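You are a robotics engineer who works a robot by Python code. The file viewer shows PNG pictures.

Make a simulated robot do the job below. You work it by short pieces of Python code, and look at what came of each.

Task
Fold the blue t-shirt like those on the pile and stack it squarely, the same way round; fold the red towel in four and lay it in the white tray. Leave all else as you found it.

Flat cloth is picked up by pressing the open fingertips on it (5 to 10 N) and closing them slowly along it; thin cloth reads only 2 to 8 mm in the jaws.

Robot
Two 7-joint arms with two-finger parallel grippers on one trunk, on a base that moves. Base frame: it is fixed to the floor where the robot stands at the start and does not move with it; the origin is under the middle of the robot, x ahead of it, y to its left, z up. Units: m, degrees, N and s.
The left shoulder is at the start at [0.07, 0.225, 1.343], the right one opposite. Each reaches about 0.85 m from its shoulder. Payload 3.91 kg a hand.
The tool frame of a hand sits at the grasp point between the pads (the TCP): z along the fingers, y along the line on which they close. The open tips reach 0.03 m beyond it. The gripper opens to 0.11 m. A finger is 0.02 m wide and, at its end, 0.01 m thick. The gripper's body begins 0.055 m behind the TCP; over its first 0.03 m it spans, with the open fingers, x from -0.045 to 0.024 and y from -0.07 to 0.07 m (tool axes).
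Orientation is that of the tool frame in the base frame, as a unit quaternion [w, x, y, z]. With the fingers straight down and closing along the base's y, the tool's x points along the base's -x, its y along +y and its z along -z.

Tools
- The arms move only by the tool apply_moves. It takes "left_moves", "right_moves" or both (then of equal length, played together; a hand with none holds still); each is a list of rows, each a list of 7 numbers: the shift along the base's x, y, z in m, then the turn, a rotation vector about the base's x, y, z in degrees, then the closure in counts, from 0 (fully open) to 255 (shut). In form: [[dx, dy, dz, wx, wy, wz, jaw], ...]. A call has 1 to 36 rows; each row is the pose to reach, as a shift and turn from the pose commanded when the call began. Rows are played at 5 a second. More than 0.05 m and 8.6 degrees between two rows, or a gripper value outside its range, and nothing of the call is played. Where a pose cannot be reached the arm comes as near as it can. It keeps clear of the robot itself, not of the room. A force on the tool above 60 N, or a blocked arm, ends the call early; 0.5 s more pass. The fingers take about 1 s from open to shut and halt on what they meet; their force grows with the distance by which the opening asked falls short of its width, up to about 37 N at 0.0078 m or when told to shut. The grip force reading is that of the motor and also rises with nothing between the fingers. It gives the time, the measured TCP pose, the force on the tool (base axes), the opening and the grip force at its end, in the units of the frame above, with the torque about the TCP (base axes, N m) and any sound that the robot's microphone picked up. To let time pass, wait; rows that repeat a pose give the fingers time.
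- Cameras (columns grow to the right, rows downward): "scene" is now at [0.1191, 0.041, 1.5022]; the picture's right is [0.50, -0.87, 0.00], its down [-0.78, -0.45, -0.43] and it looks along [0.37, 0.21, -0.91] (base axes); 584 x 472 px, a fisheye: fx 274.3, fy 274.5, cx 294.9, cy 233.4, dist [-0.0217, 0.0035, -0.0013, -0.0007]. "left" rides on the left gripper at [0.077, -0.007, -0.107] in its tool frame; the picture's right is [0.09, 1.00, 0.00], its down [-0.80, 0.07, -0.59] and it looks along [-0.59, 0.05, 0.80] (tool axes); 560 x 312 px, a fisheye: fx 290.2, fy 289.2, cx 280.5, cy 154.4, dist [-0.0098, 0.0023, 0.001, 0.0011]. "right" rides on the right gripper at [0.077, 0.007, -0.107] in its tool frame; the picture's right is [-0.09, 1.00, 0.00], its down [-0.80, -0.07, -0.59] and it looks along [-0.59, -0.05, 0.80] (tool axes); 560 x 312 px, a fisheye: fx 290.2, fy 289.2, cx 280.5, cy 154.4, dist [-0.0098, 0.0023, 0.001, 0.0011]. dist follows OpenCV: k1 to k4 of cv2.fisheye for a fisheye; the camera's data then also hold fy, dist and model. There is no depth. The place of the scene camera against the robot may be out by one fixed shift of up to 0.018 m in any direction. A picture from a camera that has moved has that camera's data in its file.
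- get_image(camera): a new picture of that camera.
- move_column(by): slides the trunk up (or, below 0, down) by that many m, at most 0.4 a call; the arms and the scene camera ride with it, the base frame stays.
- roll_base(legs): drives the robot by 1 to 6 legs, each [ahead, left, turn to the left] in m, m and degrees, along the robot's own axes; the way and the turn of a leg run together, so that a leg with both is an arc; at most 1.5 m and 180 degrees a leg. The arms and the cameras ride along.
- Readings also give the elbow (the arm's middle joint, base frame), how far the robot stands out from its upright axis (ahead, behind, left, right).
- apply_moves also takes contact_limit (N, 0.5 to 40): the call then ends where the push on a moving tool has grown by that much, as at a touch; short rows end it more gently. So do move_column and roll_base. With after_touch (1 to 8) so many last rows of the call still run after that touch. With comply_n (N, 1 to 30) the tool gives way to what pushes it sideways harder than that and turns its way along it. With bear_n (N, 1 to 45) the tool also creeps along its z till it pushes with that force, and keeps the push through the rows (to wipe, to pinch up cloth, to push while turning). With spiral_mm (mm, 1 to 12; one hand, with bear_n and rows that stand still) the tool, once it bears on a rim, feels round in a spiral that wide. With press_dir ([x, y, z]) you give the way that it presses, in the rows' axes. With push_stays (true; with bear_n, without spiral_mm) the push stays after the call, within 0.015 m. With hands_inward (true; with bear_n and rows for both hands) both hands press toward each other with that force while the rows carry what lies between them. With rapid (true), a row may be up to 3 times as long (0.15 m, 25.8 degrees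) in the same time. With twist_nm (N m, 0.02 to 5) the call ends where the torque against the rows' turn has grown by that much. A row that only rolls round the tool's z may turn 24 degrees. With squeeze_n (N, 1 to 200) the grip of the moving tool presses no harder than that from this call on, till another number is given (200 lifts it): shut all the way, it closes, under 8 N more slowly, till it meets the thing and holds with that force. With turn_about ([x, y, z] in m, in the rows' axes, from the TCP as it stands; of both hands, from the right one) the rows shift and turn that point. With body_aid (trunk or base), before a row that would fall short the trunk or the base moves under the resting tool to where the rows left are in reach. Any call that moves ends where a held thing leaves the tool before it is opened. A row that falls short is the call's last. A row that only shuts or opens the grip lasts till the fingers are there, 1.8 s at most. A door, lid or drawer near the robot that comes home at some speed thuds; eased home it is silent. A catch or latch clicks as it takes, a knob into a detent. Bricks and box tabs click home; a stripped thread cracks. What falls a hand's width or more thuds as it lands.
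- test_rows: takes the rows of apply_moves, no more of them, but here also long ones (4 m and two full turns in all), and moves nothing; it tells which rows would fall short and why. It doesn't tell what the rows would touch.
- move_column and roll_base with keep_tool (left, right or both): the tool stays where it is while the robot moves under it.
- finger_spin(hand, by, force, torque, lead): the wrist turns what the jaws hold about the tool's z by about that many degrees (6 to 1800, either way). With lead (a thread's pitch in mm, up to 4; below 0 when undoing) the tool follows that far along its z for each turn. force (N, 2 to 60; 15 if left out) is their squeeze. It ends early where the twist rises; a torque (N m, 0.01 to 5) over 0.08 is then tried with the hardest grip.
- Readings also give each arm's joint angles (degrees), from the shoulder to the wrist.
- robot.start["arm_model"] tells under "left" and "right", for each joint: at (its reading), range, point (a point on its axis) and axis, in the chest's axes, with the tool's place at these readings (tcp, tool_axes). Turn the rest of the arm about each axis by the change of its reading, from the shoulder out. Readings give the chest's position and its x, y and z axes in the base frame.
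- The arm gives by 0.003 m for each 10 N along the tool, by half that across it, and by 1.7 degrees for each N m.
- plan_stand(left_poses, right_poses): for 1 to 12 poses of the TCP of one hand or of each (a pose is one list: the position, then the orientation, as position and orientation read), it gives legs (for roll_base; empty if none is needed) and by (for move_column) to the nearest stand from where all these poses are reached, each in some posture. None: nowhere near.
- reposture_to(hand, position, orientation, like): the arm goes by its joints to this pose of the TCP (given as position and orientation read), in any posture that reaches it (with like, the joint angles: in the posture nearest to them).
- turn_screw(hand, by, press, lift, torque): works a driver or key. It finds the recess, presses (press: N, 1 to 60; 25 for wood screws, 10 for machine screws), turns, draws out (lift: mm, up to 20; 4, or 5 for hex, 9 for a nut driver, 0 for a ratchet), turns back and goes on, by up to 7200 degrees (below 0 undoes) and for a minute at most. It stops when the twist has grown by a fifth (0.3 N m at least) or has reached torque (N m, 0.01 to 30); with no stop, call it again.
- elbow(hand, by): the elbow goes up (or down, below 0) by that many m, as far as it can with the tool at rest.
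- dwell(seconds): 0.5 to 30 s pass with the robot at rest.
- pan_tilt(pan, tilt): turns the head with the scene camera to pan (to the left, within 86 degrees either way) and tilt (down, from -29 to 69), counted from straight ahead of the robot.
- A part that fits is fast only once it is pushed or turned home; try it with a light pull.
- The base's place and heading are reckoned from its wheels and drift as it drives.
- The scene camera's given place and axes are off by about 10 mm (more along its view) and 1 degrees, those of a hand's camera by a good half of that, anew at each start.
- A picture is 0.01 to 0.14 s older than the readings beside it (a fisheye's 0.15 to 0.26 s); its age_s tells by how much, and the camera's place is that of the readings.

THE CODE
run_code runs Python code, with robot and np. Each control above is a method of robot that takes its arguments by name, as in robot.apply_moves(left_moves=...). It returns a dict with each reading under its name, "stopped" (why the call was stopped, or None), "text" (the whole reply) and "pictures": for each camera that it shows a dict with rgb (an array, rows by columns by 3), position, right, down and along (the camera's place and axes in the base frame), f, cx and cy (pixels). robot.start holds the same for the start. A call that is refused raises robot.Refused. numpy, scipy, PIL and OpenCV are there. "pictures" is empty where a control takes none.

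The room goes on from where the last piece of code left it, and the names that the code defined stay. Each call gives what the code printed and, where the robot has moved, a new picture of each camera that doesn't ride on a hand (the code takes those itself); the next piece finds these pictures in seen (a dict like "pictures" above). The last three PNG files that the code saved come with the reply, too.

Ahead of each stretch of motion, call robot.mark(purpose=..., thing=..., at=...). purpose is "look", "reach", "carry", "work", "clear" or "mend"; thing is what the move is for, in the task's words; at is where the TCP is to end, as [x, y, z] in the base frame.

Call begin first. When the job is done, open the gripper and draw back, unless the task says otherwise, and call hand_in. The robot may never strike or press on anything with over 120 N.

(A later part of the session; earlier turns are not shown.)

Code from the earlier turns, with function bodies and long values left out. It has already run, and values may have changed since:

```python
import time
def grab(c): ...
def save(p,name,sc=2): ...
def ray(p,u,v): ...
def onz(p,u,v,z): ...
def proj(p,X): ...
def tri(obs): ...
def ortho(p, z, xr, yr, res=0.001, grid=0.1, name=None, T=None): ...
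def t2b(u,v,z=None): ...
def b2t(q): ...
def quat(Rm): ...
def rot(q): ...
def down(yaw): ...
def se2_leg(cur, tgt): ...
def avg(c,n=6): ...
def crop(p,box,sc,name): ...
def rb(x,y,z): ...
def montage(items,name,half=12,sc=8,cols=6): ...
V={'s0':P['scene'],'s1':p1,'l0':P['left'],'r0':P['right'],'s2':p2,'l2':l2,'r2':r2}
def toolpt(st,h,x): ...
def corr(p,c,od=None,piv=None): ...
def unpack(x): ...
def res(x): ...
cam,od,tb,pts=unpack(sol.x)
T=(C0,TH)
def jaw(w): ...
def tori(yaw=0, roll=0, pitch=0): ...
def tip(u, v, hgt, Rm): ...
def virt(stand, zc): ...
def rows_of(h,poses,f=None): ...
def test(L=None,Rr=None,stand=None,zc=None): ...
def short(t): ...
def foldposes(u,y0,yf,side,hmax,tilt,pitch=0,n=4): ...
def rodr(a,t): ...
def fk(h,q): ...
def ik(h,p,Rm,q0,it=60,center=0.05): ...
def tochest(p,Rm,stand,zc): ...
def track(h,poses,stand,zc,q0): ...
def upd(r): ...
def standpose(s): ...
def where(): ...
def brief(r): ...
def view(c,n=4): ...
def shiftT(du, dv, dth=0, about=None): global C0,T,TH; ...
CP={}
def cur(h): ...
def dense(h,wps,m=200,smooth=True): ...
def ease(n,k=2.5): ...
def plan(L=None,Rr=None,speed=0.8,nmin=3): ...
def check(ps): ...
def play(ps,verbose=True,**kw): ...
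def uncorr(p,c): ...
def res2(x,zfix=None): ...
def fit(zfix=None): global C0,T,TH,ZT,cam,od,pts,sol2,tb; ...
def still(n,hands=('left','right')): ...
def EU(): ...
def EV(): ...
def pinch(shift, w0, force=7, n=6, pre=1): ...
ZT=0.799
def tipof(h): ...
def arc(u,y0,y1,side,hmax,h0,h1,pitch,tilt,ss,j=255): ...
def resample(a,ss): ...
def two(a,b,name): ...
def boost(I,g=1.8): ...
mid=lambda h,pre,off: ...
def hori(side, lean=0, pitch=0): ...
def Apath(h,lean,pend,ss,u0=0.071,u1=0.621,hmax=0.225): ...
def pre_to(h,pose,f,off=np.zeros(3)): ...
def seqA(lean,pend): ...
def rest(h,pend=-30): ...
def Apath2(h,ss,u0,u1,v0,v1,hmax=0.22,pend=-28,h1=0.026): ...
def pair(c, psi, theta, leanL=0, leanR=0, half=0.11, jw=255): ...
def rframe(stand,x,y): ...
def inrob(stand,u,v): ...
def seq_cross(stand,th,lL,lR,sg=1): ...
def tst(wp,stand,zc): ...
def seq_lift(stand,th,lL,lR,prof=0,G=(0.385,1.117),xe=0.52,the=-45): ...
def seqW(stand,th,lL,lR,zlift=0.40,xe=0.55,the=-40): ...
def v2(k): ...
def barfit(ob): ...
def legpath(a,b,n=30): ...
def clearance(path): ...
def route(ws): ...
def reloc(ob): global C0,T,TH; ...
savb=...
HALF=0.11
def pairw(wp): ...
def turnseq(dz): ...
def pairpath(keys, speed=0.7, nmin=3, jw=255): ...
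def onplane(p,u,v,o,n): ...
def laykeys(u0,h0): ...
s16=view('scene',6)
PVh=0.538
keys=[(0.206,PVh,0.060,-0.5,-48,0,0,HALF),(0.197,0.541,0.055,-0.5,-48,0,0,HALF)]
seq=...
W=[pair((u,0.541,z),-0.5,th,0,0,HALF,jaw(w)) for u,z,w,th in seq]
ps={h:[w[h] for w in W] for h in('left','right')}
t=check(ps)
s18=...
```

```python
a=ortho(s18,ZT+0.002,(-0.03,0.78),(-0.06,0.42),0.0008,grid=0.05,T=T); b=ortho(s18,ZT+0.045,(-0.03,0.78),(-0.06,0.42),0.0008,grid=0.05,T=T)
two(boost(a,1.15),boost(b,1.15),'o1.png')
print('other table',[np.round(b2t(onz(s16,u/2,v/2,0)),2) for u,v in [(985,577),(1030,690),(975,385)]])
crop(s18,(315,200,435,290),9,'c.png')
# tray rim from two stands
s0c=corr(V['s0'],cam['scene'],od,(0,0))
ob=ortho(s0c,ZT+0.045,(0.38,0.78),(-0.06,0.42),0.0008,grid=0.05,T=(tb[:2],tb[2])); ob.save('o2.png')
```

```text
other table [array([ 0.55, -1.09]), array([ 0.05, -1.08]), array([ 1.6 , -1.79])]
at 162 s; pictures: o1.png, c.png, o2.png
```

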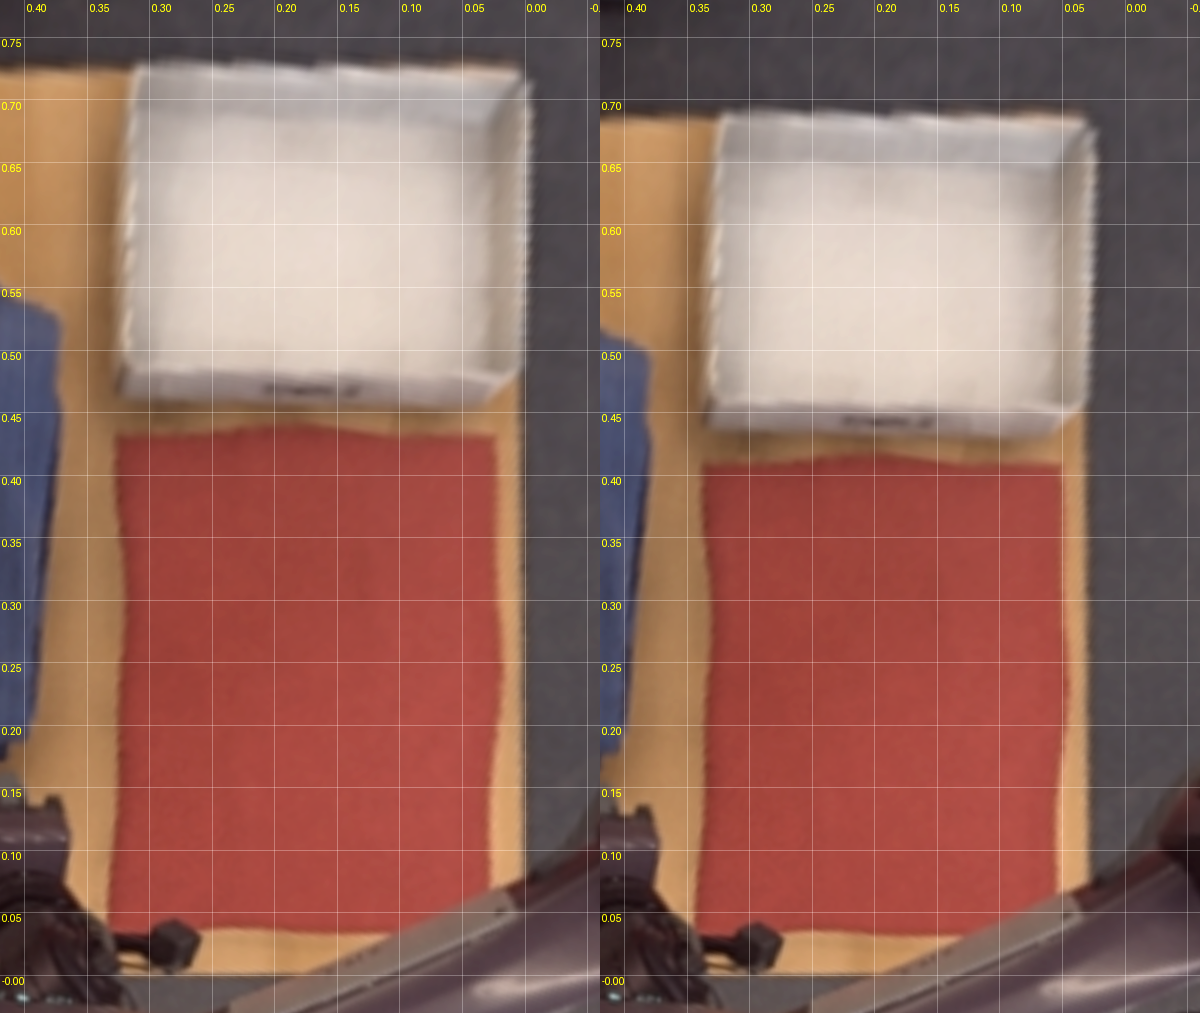

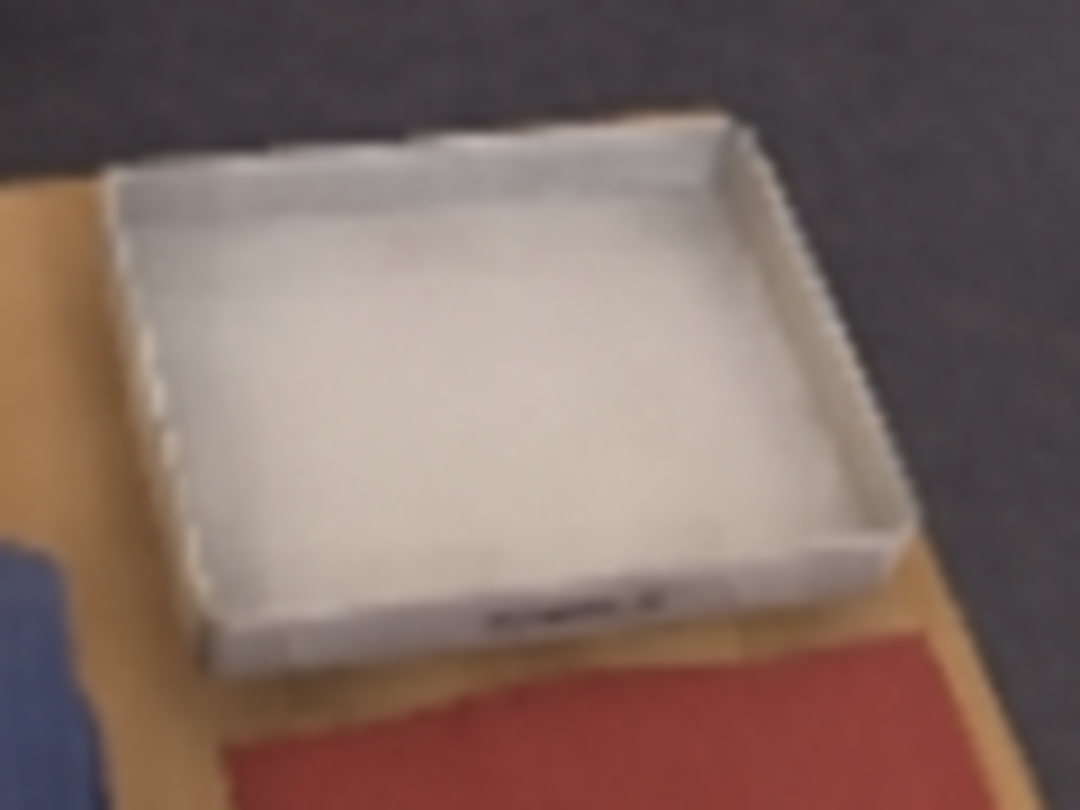

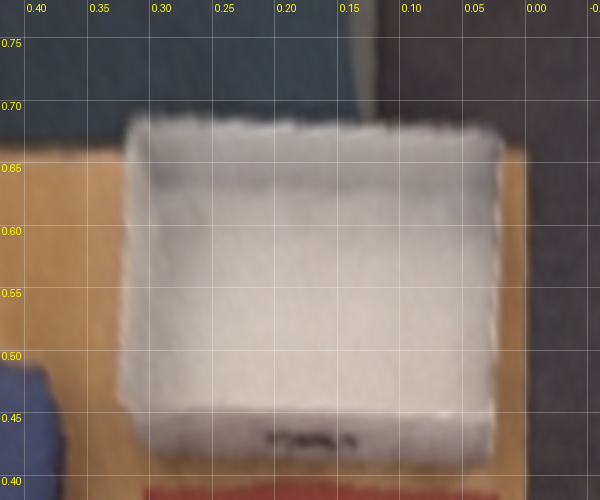

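```python
boost(ortho(s16,ZT+0.002,(-0.02,0.48),(-0.03,0.38),0.0005,grid=0.02,T=T),1.15).save('o1.png')
def towel_seq():
    H1=0.1315; H2=0.08
    K=[(0.231,0.1715,0.05,-0.9,0,0,0,H1),(0.231,0.1715,0.003,-0.9,0,0,0,H1),(0.27,0.1715,0.12,0,-10,0,0,H1),(0.36,0.1715,0.205,0,-25,0,0,H1),(0.28,0.1715,0.13,0,-30,0,0,H1),(0.155,0.1715,0.016,0,-42,0,0,H1),(0.10,0.1715,0.04,0,-35,0,0,H1),
       (0.16,0.1715,0.08,-45,-12,0,0,0.11),(0.228,0.172,0.05,-90,0,0,0,H2),(0.228,0.172,0.005,-90,0,0,0,H2),(0.24,0.172,0.16,-90,0,0,0,H2),(0.42,0.175,0.21,-40,-20,0,0,H2),(0.66,0.177,0.20,-1.5,-48,0,0,H2),(0.66,0.177,0.14,-1.5,-48,0,0,H2),(0.51,0.177,0.018,-1.5,-35,0,0,H2),(0.49,0.177,0.12,-1.5,-25,0,0,H2)]
    return [pair(k[:3],*k[3:]) for k in K]
t0=time.time()
for stand in [(-0.12,0.37,-15),(-0.12,0.37,-28),(-0.09,0.39,-22)]:
  for zc in (1.343,1.27):
    print(stand,zc,tst(towel_seq(),stand,zc)[:330])
print(time.time()-t0)
```

```text
(-0.12, 0.37, -15) 1.343 left hand would fall short: row 5, 6, 7, 8, 9, 10, 11, 12 (row 5: the arm would meet the robot's body; short by 0.008 m and 0.0 deg | right hand would fall short: row 12 (row 12: the arm would meet the other arm; short by 0.169 m and 42.0 deg
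(-0.12, 0.37, -15) 1.27 left hand would fall short: row 4, 5, 6, 7, 8, 9, 10, 11, 12 (row 4: the arm would meet the robot's body; short by 0.088 m and 11.0 deg | right hand would fall short: row 8, 9 (row 8: joint 4 at its end ; short by 0.042 m and 28.0 deg
(-0.12, 0.37, -28) 1.343 left hand would fall short: row 5, 6, 7, 8, 11 (row 5: the arm would meet the robot's body; short by 0.095 m and 4.0 deg | right hand would fall short: row 13, 14, 15 (row 13: the arm would meet the robot's body; short by 0.045 m and 8.0 deg
(-0.12, 0.37, -28) 1.27 left hand would fall short: row 3, 4, 5, 6, 7, 8, 11, 12 (row 3: the arm would meet the robot's body; short by 0.035 m and 3.0 deg | right hand would fall short: row 6, 7, 8, 9, 10, 11, 12, 13, 14, 15 (row 6: the arm would meet the robot's body; short by 0.164 m and 11.0 deg
(-0.09, 0.39, -22) 1.343 left hand would fall short: row 4, 5, 6, 7, 8, 9, 10, 11, 12 (row 4: the arm would meet the robot's body; short by 0.081 m and 10.0 deg
(-0.09, 0.39, -22) 1.27 left hand would fall short: row 3, 4, 5, 6, 7, 8, 9, 10, 11, 12 (row 3: the arm would meet the robot's body; short by 0.063 m and 5.0 deg | right hand would fall short: row 10 (row 10: the arm would meet the other arm; short by 0.02 m and 0.0 deg
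58.51872682571411
at 162 s; pictures: scene, o1.png
```

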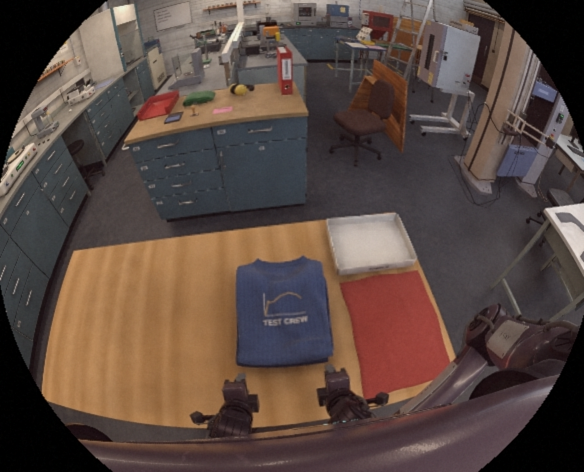

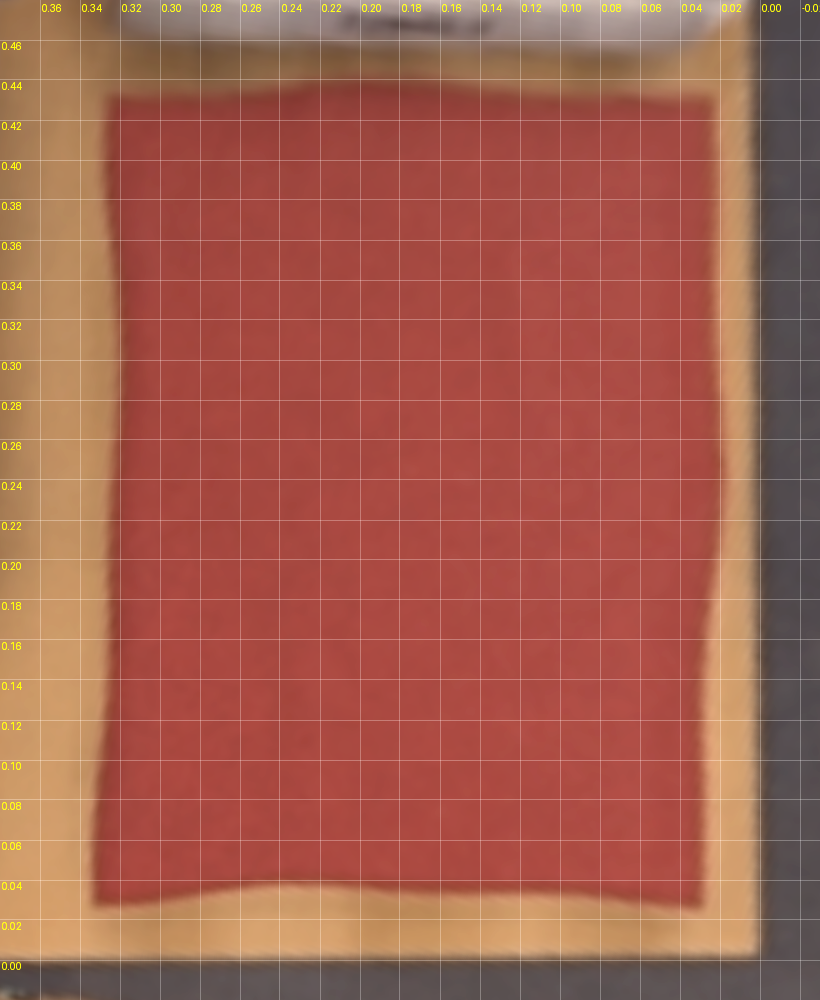

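```python
H1=0.1315; H2=0.08
def seq12(sg,ln=(0,0),th2=-20):
    K=[(0.229,0.171,0.05,-0.4,0,0,0,H1),(0.229,0.171,0.003,-0.4,0,0,0,H1),(0.27,0.1715,0.12,0,-10,0,0,H1),(0.36,0.1715,0.205,0,-25,0,0,H1),(0.28,0.1715,0.13,0,-30,0,0,H1),(0.155,0.1715,0.016,0,-42,0,0,H1),(0.11,0.1715,0.04,0,-35,0,0,H1),
       (0.17,0.1715,0.08,sg*45,-12,ln[0]/2,ln[1]/2,0.11),(0.228,0.172,0.05,sg*90,0,*ln,H2),(0.228,0.172,0.005,sg*90,0,*ln,H2),(0.24,0.172,0.16,sg*90,0,*ln,H2),(0.30,0.175,0.21,sg*45,th2,ln[0]/2,ln[1]/2,H2),(0.36,0.175,0.21,0,-40,0,0,H2)]
    return [pair(k[:3],*k[3:]) for k in K]
t0=time.time()
for stand in [(-0.27,0.19,0),(-0.24,0.28,-15),(-0.19,0.33,-22)]:
  for zc in (1.343,):
    for sg,ln in ((-1,(0,0)),(-1,(0,15)),(1,(15,0))):
      print(stand,zc,sg,ln,tst(seq12(sg,ln),stand,zc)[:330])
print(time.time()-t0)
```

```text
(-0.27, 0.19, 0) 1.343 -1 (0, 0) right hand would fall short: row 8, 9, 10, 11, 12, 13 (row 8: the arm would meet the robot's body; short by 0.011 m and 7.0 deg
(-0.27, 0.19, 0) 1.343 -1 (0, 15) right hand would fall short: row 12, 13 (row 12: the arm would meet the robot's body; short by 0.095 m and 43.0 deg
(-0.27, 0.19, 0) 1.343 1 (15, 0) left hand would fall short: row 12, 13 (row 12: the arm would meet the robot's body; short by 0.059 m and 26.0 deg
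(-0.24, 0.28, -15) 1.343 -1 (0, 0) right hand would fall short: row 9, 10, 11, 12, 13 (row 9: the arm would meet the robot's body; short by 0.075 m and 35.0 deg
(-0.24, 0.28, -15) 1.343 -1 (0, 15) right hand would fall short: row 12, 13 (row 12: the arm would meet the robot's body; short by 0.105 m and 47.0 deg
(-0.24, 0.28, -15) 1.343 1 (15, 0) left hand would fall short: row 12, 13 (row 12: the arm would meet the robot's body; short by 0.066 m and 29.0 deg | right hand would fall short: row 12, 13 (row 12: the arm would meet the robot's body; short by 0.049 m and 29.0 deg
(-0.19, 0.33, -22) 1.343 -1 (0, 0) right hand would fall short: row 9, 11, 12, 13 (row 9: the arm would meet the robot's body; short by 0.056 m and 26.0 deg
(-0.19, 0.33, -22) 1.343 -1 (0, 15) right hand would fall short: row 11, 12, 13 (row 11: the arm would meet the robot's body; short by 0.036 m and 0.0 deg
(-0.19, 0.33, -22) 1.343 1 (15, 0) left hand would fall short: row 11, 12, 13 (row 11: the arm would meet the other arm; short by 0.049 m and 0.0 deg | right hand would fall short: row 8, 9, 11 (row 8: the arm would meet the robot's body; short by 0.018 m and 6.0 deg
62.95064926147461
at 162 s; pictures: scene
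```

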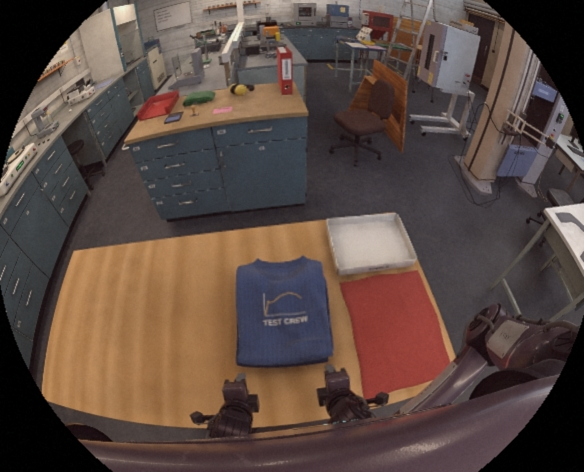

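```python
standT=(-0.205,0.315,-18); zcT=1.32; W0=0.05
f=virt(standT,zcT)
pre=pair((0.229,0.171,0.045),-0.4,0,0,0,H1,jaw(W0))
wl=[(*f(*pre['left'][:2]),jaw(W0))]; wr=[(*f(*pre['right'][:2]),jaw(W0))]
mL=pair((0.15,0.541,0.145),5,-22,0,0,0.12,jaw(W0))
ps=plan(L=[mL['left']]+wl,Rr=[mL['right']]+wr,speed=0.8); n=len(ps['left'])
tail=seq12(-1)[1:7]
t=test(ps['left']+[(*f(*w['left'][:2]),255) for w in tail],ps['right']+[(*f(*w['right'][:2]),255) for w in tail]); print(n,short(t))
print([(np.round(b2t(p+Rm.apply([0,0,0.03]))[0],2),round((p+Rm.apply([0,0,0.03]))[2]-ZT,3)) for p,Rm,j in ps['left']])
legs=route([standT])
if t.startswith('every'):
    robot.mark(purpose="reach",thing="red towel",at=[float(x) for x in pair((0.229,0.171,0.003),0,0,0,0,H1)['left'][0]])
    r=play(ps)
    r=upd(robot.roll_base(legs=legs)); CP.clear(); brief(r)
    r=upd(robot.move_column(by=zcT-r['chest position'][2])); CP.clear(); brief(r)
    s19=view('scene',6); l19=view('left'); r19=view('right')
    a=ortho(s19,ZT+0.002,(-0.02,0.48),(-0.03,0.38),0.0008,grid=0.02,T=T); b=ortho(l19,ZT+0.002,(-0.02,0.48),(0.18,0.42),0.0008,grid=0.02,T=T); c=ortho(r19,ZT+0.002,(-0.02,0.48),(-0.06,0.18),0.0008,grid=0.02,T=T)
    two(b,c,'o2.png'); a.save('o1.png')
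```

```text
11 every row is in reach
[(np.float64(0.12), np.float64(0.1)), (np.float64(0.12), np.float64(0.113)), (np.float64(0.13), np.float64(0.129)), (np.float64(0.14), np.float64(0.142)), (np.float64(0.15), np.float64(0.148)), (np.float64(0.16), np.float64(0.154)), (np.float64(0.18), np.float64(0.159)), (np.float64(0.21), np.float64(0.162)), (np.float64(0.24), np.float64(0.165)), (np.float64(0.26), np.float64(0.165)), (np.float64(0.27), np.float64(0.165))]
[ -0.024  -0.221 -19.136] clear 0.361
t 164.8 stopped None base [-0.149  0.529  1.136]
  left tip uvh [0.2669 0.6593 0.1649] F [0.8, 0.3, 0.6] open 0.0512 grip 0.1 q [0.0, 6.6, -27.0, 102.8, 30.6, -101.1, -75.1]
  right tip uvh [0.3506 0.411  0.1646] F [0.0, -0.3, 0.6] open 0.0502 grip 0.2 q [15.5, -9.3, 4.7, 81.0, -60.7, -101.4, -49.7]
   ["left joints allow a turn about the tool's z of: [140.0, -40.0]", "right joints allow a turn about the tool's z of: [40.0, 0.0]"]
t 168.0 stopped None base [ -0.204   0.32  -18.264]
  left tip uvh [0.2293 0.3031 0.1649] F [0.6, 1.7, 0.8] open 0.0512 grip 0.1 q [-0.1, 6.4, -26.8, 102.8, 30.6, -101.1, -75.3]
  right tip uvh [0.2258 0.0407 0.1644] F [0.9, 0.4, 1.5] open 0.0502 grip 0.1 q [12.6, -6.9, -0.8, 84.8, -41.3, -99.7, -64.6]
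t 170.0 stopped None base [ -0.204   0.32  -18.264]
  left tip uvh [0.2294 0.3046 0.0445] F [-0.4, 0.9, 1.1] open 0.0512 grip 0.0 q [-0.1, 6.5, -26.8, 102.9, 30.5, -101.2, -75.2]
  right tip uvh [0.2261 0.0422 0.0441] F [-0.4, 0.1, 0.4] open 0.0502 grip 0.0 q [12.6, -7.0, -0.6, 84.8, -41.7, -99.9, -64.4]
at 170 s; pictures: scene, o2.png, o1.png
```

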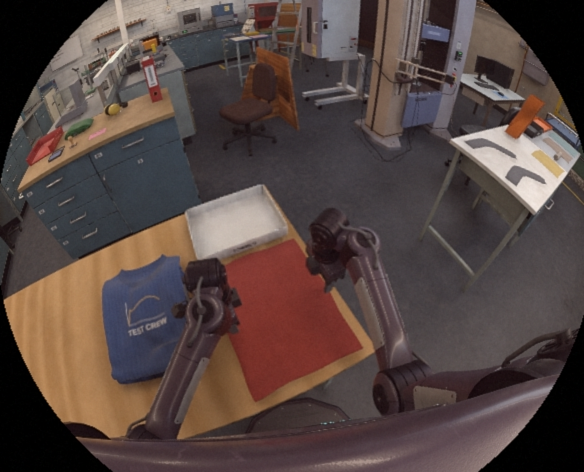

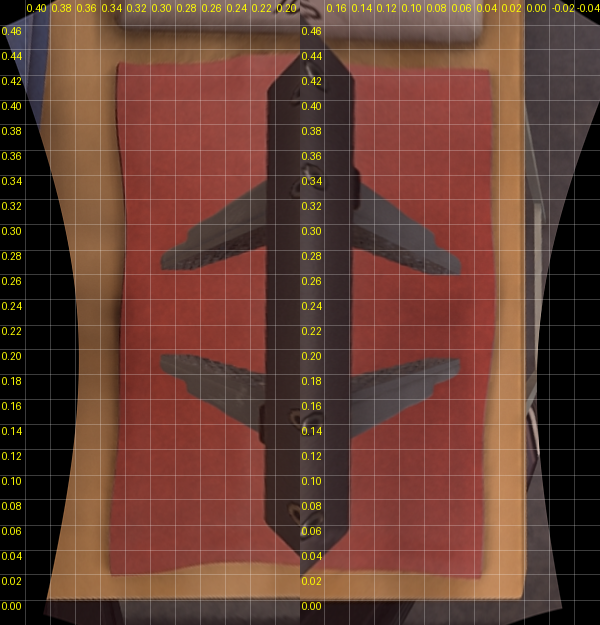

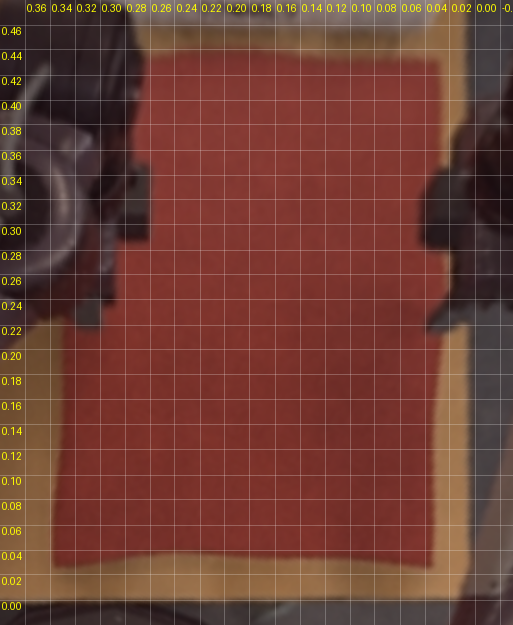

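```python
H1=0.13; VT=0.174
k0=(0.224,VT,0.007,-0.6,0,0,0,H1)
keys1=[(0.224,VT,0.002,-0.6,0,0,0,H1),(0.235,VT,0.07,-0.4,-4,0,0,H1),(0.29,VT,0.165,0,-14,0,0,H1),(0.355,VT,0.208,0,-22,0,0,H1),(0.375,VT,0.20,0,-25,0,0,H1),(0.345,VT,0.175,0,-27,0,0,H1),(0.275,VT,0.128,0,-30,0,0,H1),(0.20,VT,0.06,0,-37,0,0,H1),(0.155,VT,0.016,0,-42,0,0,H1)]
W=[pair(k[:3],*k[3:]) for k in [k0]+keys1+[(0.11,VT,0.04,0,-35,0,0,H1)]]
t=short(test([w['left'] for w in W],[w['right'] for w in W])); print(t)
if t.startswith('every'):
    p_=pair(k0[:3],*k0[3:],jaw(W0))
    r=play(plan(L=[p_['left']],Rr=[p_['right']],speed=0.35),verbose=False)
    r=play(still(4),bear_n=7,press_dir=[0,0,-1])
    robot.mark(purpose="work",thing="red towel: first fold",at=[float(x) for x in W[-2]['left'][0]])
    r=pinch({'left':np.zeros(3),'right':np.zeros(3)},0.05,force=7,pre=1)
    savb(view('left',2),'left.png',1.2); savb(view('right',2),'right.png',1.2)
```

```text
every row is in reach
t 172.8 stopped None base [ -0.204   0.32  -18.264]
  left tip uvh [0.2255 0.3038 0.0046] F [0.4, 0.2, 6.6] open 0.05 grip 0.1 q [-2.2, 3.4, -24.7, 97.3, 29.5, -94.3, -76.7]
  right tip uvh [0.2228 0.0436 0.0049] F [0.8, -0.1, 7.0] open 0.05 grip 0.1 q [12.6, -2.7, -5.0, 79.2, -40.6, -92.4, -62.2]
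   ["left joints allow a turn about the tool's z of: [180.0, -60.0]", "right joints allow a turn about the tool's z of: [240.0, -150.0]"]
t 176.8 stopped None base [ -0.204   0.32  -18.264]
  left tip uvh [0.2259 0.3029 0.0051] F [1.8, 0.4, 6.7] open 0.0048 grip 36.7 q [-2.3, 3.5, -25.0, 97.5, 29.6, -94.0, -76.2]
  right tip uvh [0.2233 0.0438 0.0054] F [-0.7, 0.2, 8.4] open 0.0046 grip 37.3 q [12.7, -2.8, -5.0, 79.1, -40.6, -92.6, -62.1]
   ["left joints allow a turn about the tool's z of: [180.0, -60.0]", "right joints allow a turn about the tool's z of: [240.0, -150.0]"]
at 177 s; pictures: scene, left.png, right.png
```

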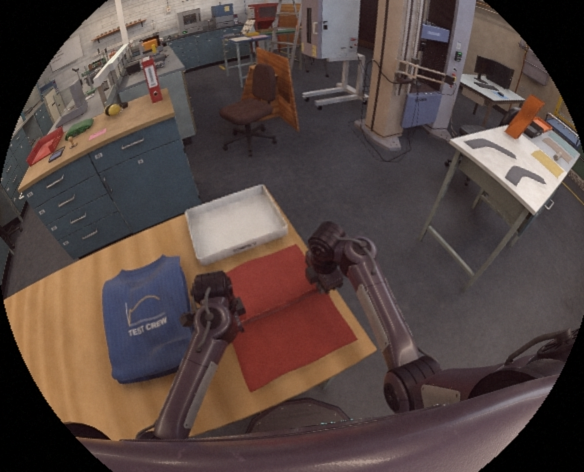

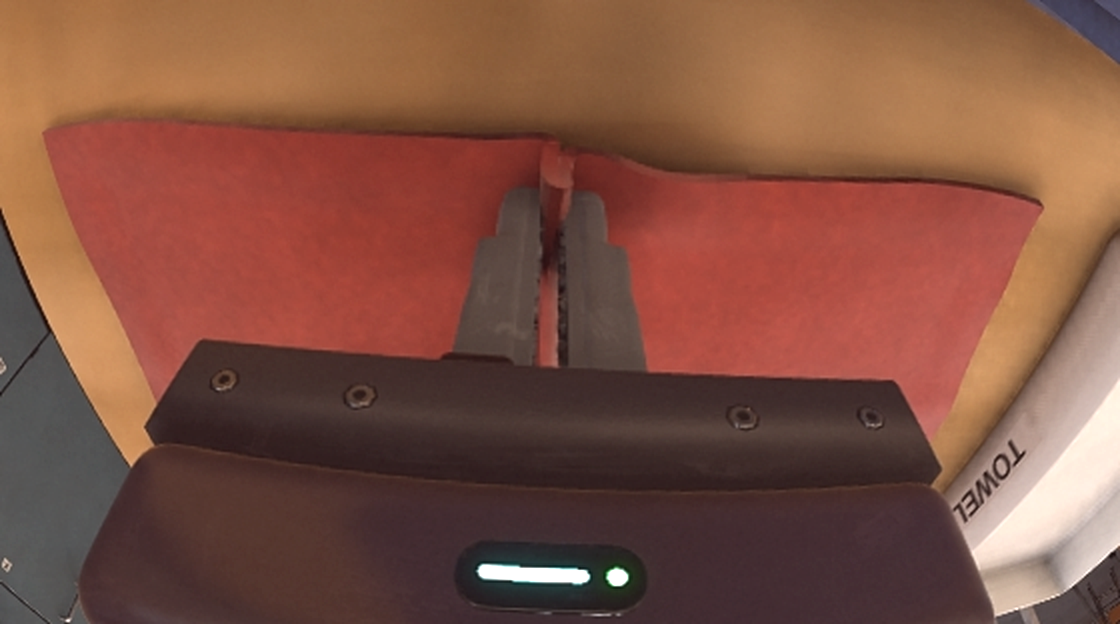

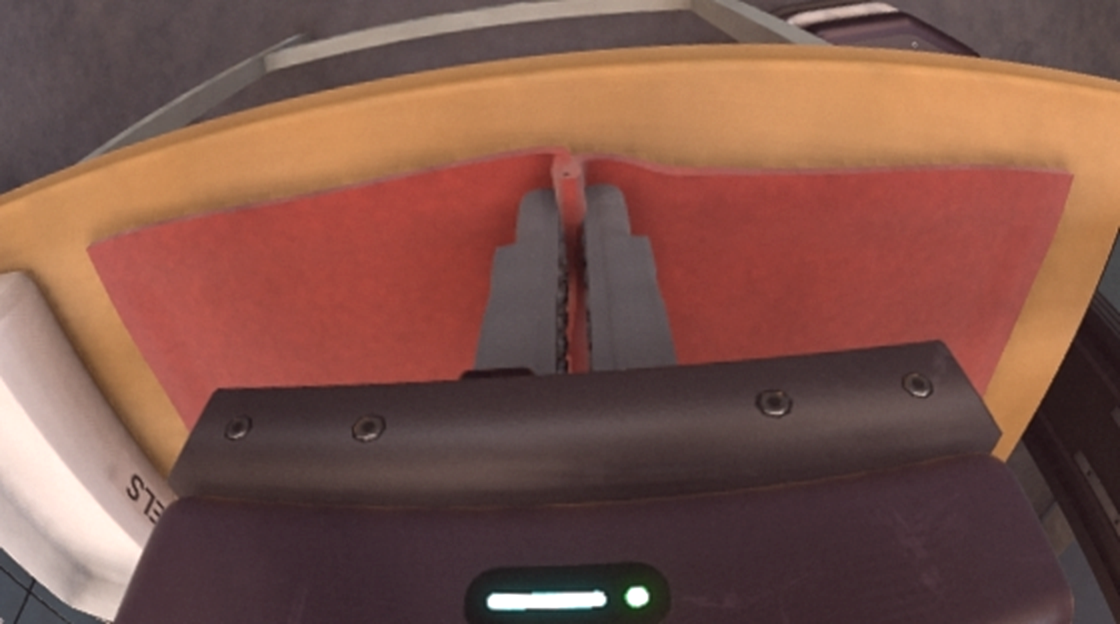

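```python
l20=view('left',1); r20=view('right',1)
print('L corners',[np.round(b2t(onz(l20,u/2-.25,v/2-.25,ZT+0.004)),3) for u,v in [(43,131),(1043,208)]],'R',[np.round(b2t(onz(r20,u/2-.25,v/2-.25,ZT+0.004)),3) for u,v in [(1073,177),(87,247)]])
keys=[(0.2246,0.1734,0.005,-0.6,0,0,0,H1),(0.235,VT,0.07,-0.4,-4,0,0,H1),(0.285,VT,0.165,0,-12,0,0,H1),(0.34,VT,0.208,0,-18,0,0,H1),(0.372,VT,0.21,0,-22,0,0,H1)]
ps=pairpath(keys,0.6); t=check(ps); print(len(ps['left']),short(t))
if t.startswith('every'):
    r=play(ps)
    l21=view('left',2); r21=view('right',2); savb(l21,'left.png',1.2); savb(r21,'right.png',1.2); s21=view('scene'); crop(s21,(170,170,400,400),4,'s.png')
```

```text
L corners [array([0.05 , 0.332]), array([0.4  , 0.327])] R [array([0.047, 0.035]), array([0.398, 0.03 ])]
13 every row is in reach
t 180.8 stopped None base [ -0.204   0.32  -18.264]
  left tip uvh [0.372  0.3043 0.2064] F [0.7, -0.2, -0.3] open 0.0046 grip 37.4 q [20.4, 13.6, -27.0, 107.3, 23.8, -105.3, -68.7]
  right tip uvh [0.3717 0.0444 0.2071] F [-0.9, 0.6, -0.8] open 0.0046 grip 37.1 q [28.6, -9.1, -7.3, 86.9, -13.9, -94.7, -85.0]
   ["left joints allow a turn about the tool's z of: [150.0, -30.0]", "right joints allow a turn about the tool's z of: [90.0, -140.0]"]
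at 182 s; pictures: scene, left.png, right.png, s.png
```

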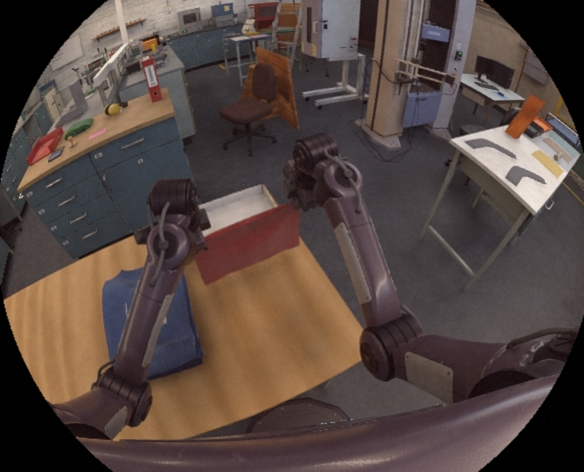

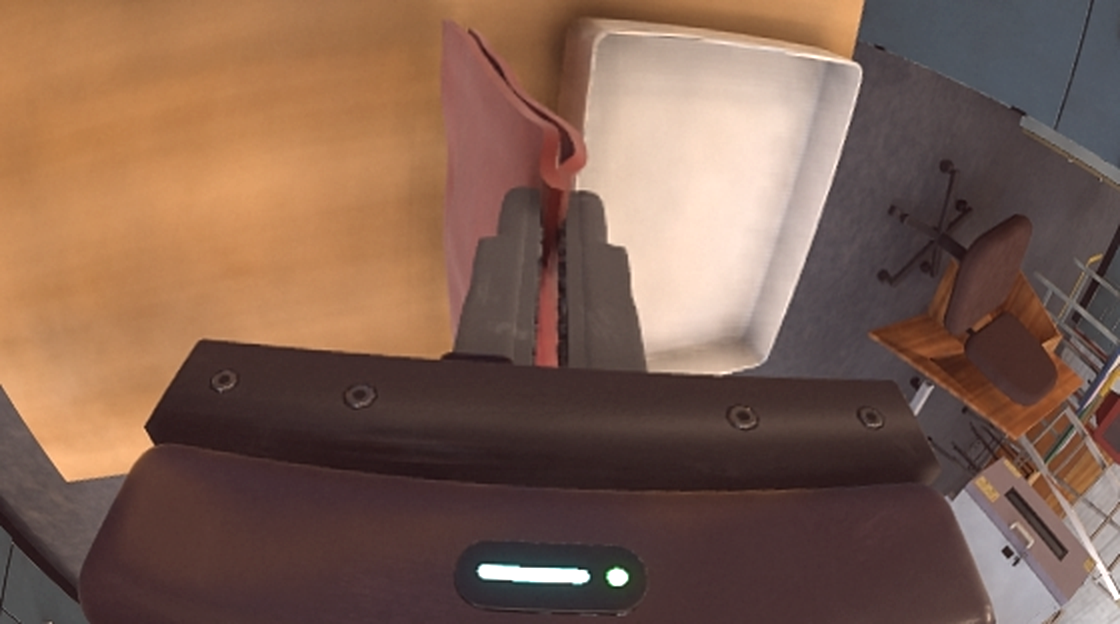

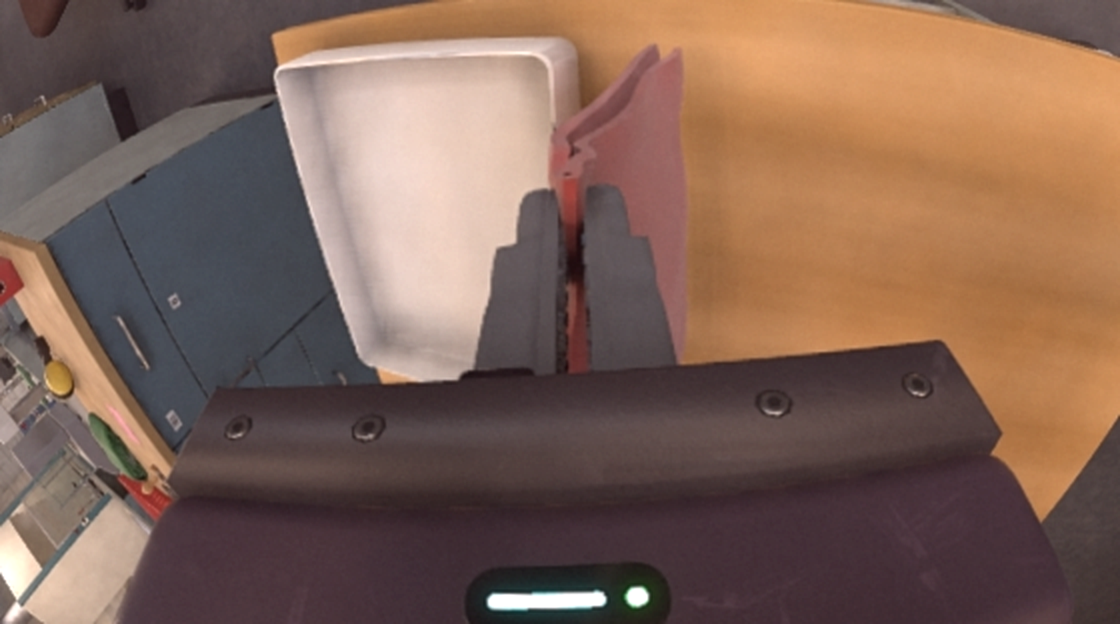

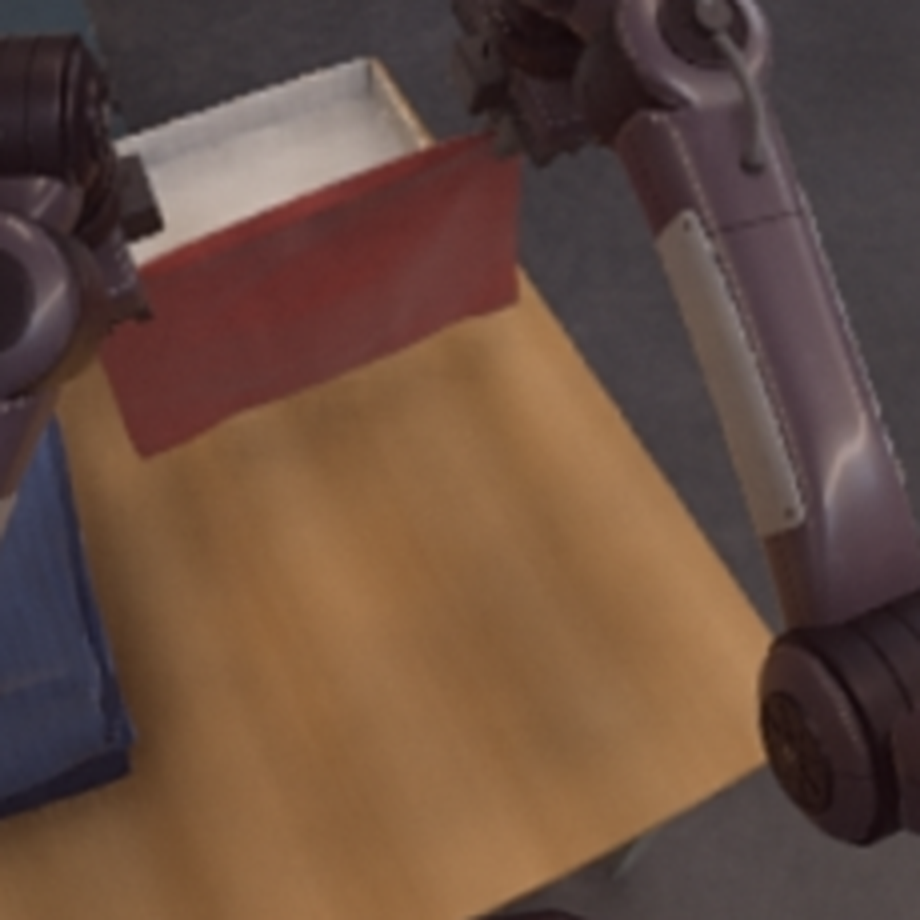

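```python
keys=[(0.372,VT,0.208,0,-22,0,0,H1),(0.368,VT,0.19,0,-24,0,0,H1),(0.342,VT,0.167,0,-26,0,0,H1),(0.29,VT,0.128,0,-30,0,0,H1),(0.217,VT,0.061,0,-37,0,0,H1),(0.165,VT,0.015,0,-42,0,0,H1)]
ps=pairpath(keys,0.5)
seq=[(0.169,0.019,0.018,-42),(0.174,0.024,0.032,-42),(0.176,0.026,0.038,-42),(0.172,0.026,0.038,-42),(0.160,0.026,0.038,-42),(0.143,0.027,0.038,-42),(0.126,0.032,0.04,-40),(0.115,0.045,0.045,-36),(0.112,0.06,0.05,-30)]
W=[pair((u,VT,z),0,th,0,0,H1,jaw(w)) for u,z,w,th in seq]
rel={h:[w[h] for w in W] for h in('left','right')}
t=test(ps['left']+rel['left'],ps['right']+rel['right']); print(len(ps['left']),short(t))
if t.startswith('every'):
    r=play(ps)
    savb(view('left',2),'left.png',1.2); savb(view('right',2),'right.png',1.2); s21=view('scene'); ortho(s21,ZT+0.006,(-0.02,0.48),(-0.03,0.38),0.0006,grid=0.02,T=T).save('o1.png')
```

```text
15 every row is in reach
t 185.8 stopped None base [ -0.204   0.32  -18.264]
  left tip uvh [0.1648 0.3045 0.0118] F [1.3, -0.4, 1.8] open 0.0046 grip 36.4 q [52.2, 26.4, -130.8, 108.0, 48.3, -90.1, 2.3]
  right tip uvh [0.1644 0.0441 0.0125] F [-0.9, -1.0, -0.8] open 0.0046 grip 37.3 q [-27.5, 6.9, -6.6, 110.2, -11.2, -39.8, -87.9]
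   ["left joints allow a turn about the tool's z of: [270.0, -190.0]", "right joints allow a turn about the tool's z of: [30.0, -180.0]"]
at 186 s; pictures: scene, left.png, right.png, o1.png
```

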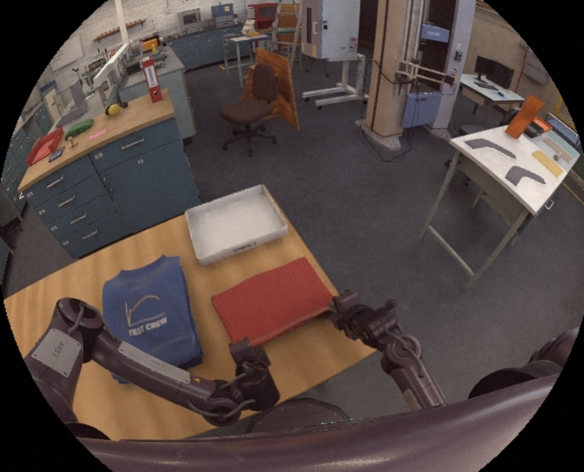

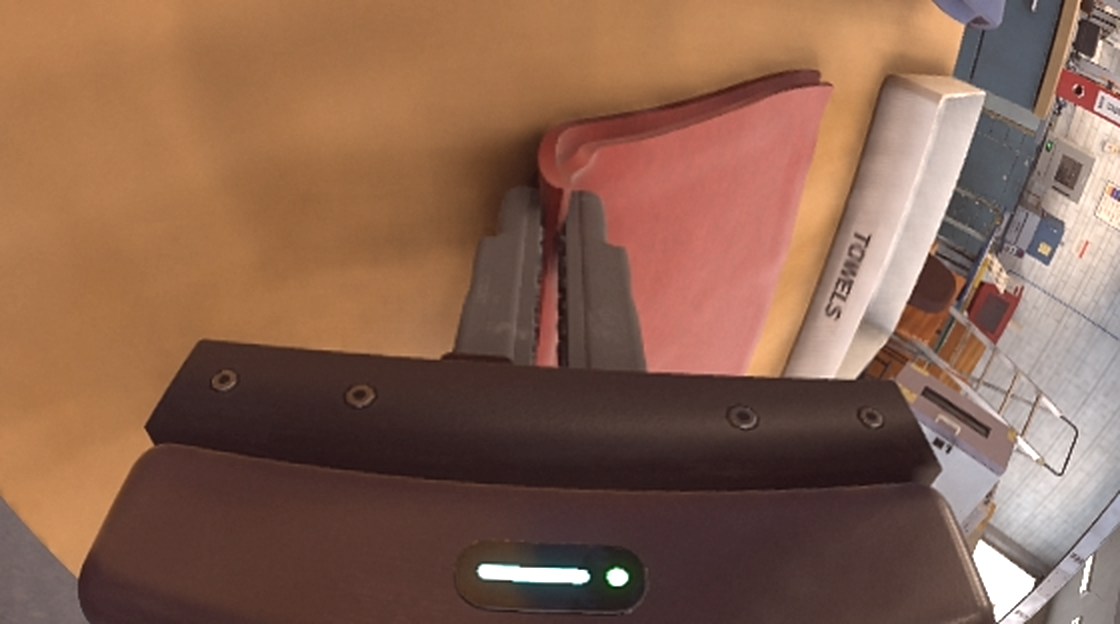

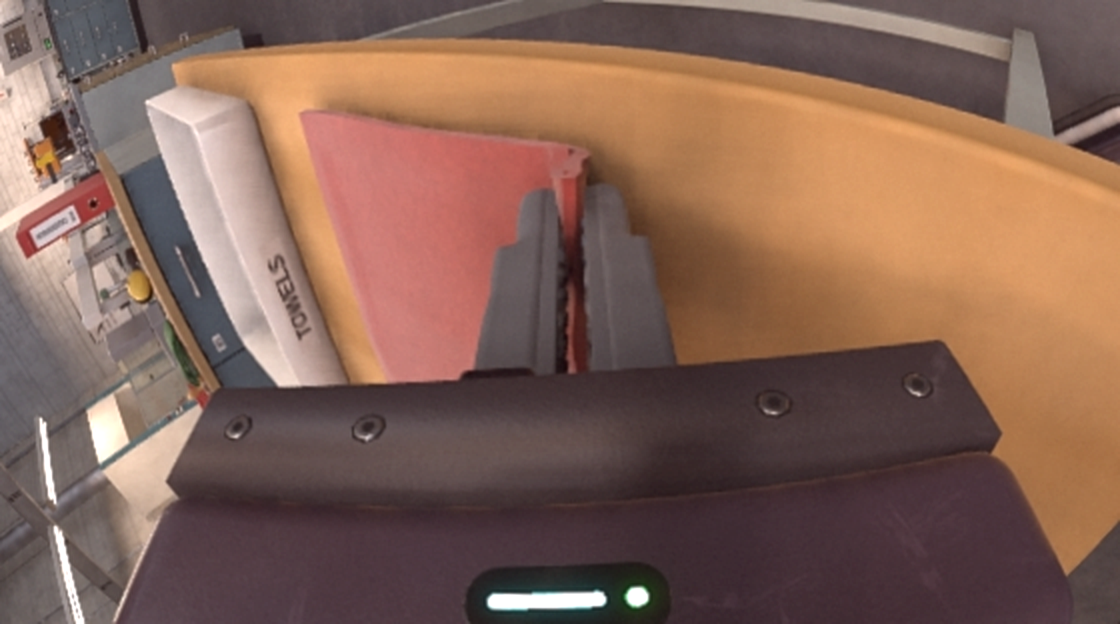

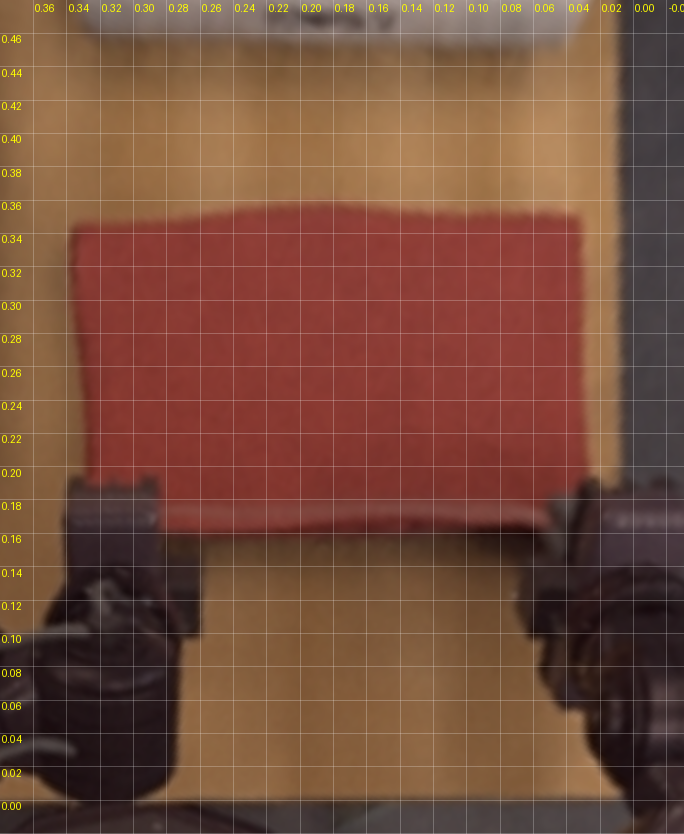

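```python
robot.mark(purpose="clear",thing="red towel, folded once",at=[float(x) for x in rel['left'][-1][0]])
t=check(rel); print(short(t))
if t.startswith('every'):
    r=play(rel); print(r['left_elbow'],r['right_elbow'])
    l22=view('left'); r22=view('right'); savb(l22,'left.png',1.2); savb(r22,'right.png',1.2); s22=view('scene',6); ortho(s22,ZT+0.008,(-0.02,0.48),(-0.03,0.38),0.0006,grid=0.02,T=T).save('o1.png')
```

```text
every row is in reach
t 188.8 stopped None base [ -0.204   0.32  -18.264]
  left tip uvh [0.1122 0.3042 0.057 ] F [0.7, 1.2, -1.2] open 0.0496 grip 0.0 q [35.4, 39.3, -102.3, 123.7, 15.1, -93.3, 10.5]
  right tip uvh [0.1116 0.0432 0.0574] F [-0.3, -0.2, 0.2] open 0.0496 grip 0.1 q [-31.6, 6.6, -2.4, 124.3, -21.5, -61.1, -80.3]
   ["left joints allow a turn about the tool's z of: [230.0, -190.0]", "right joints allow a turn about the tool's z of: [30.0, -160.0]"]
[0.21, 0.714, 1.118] [-0.076, 0.06, 1.056]
at 189 s; pictures: scene, left.png, right.png, o1.png
```

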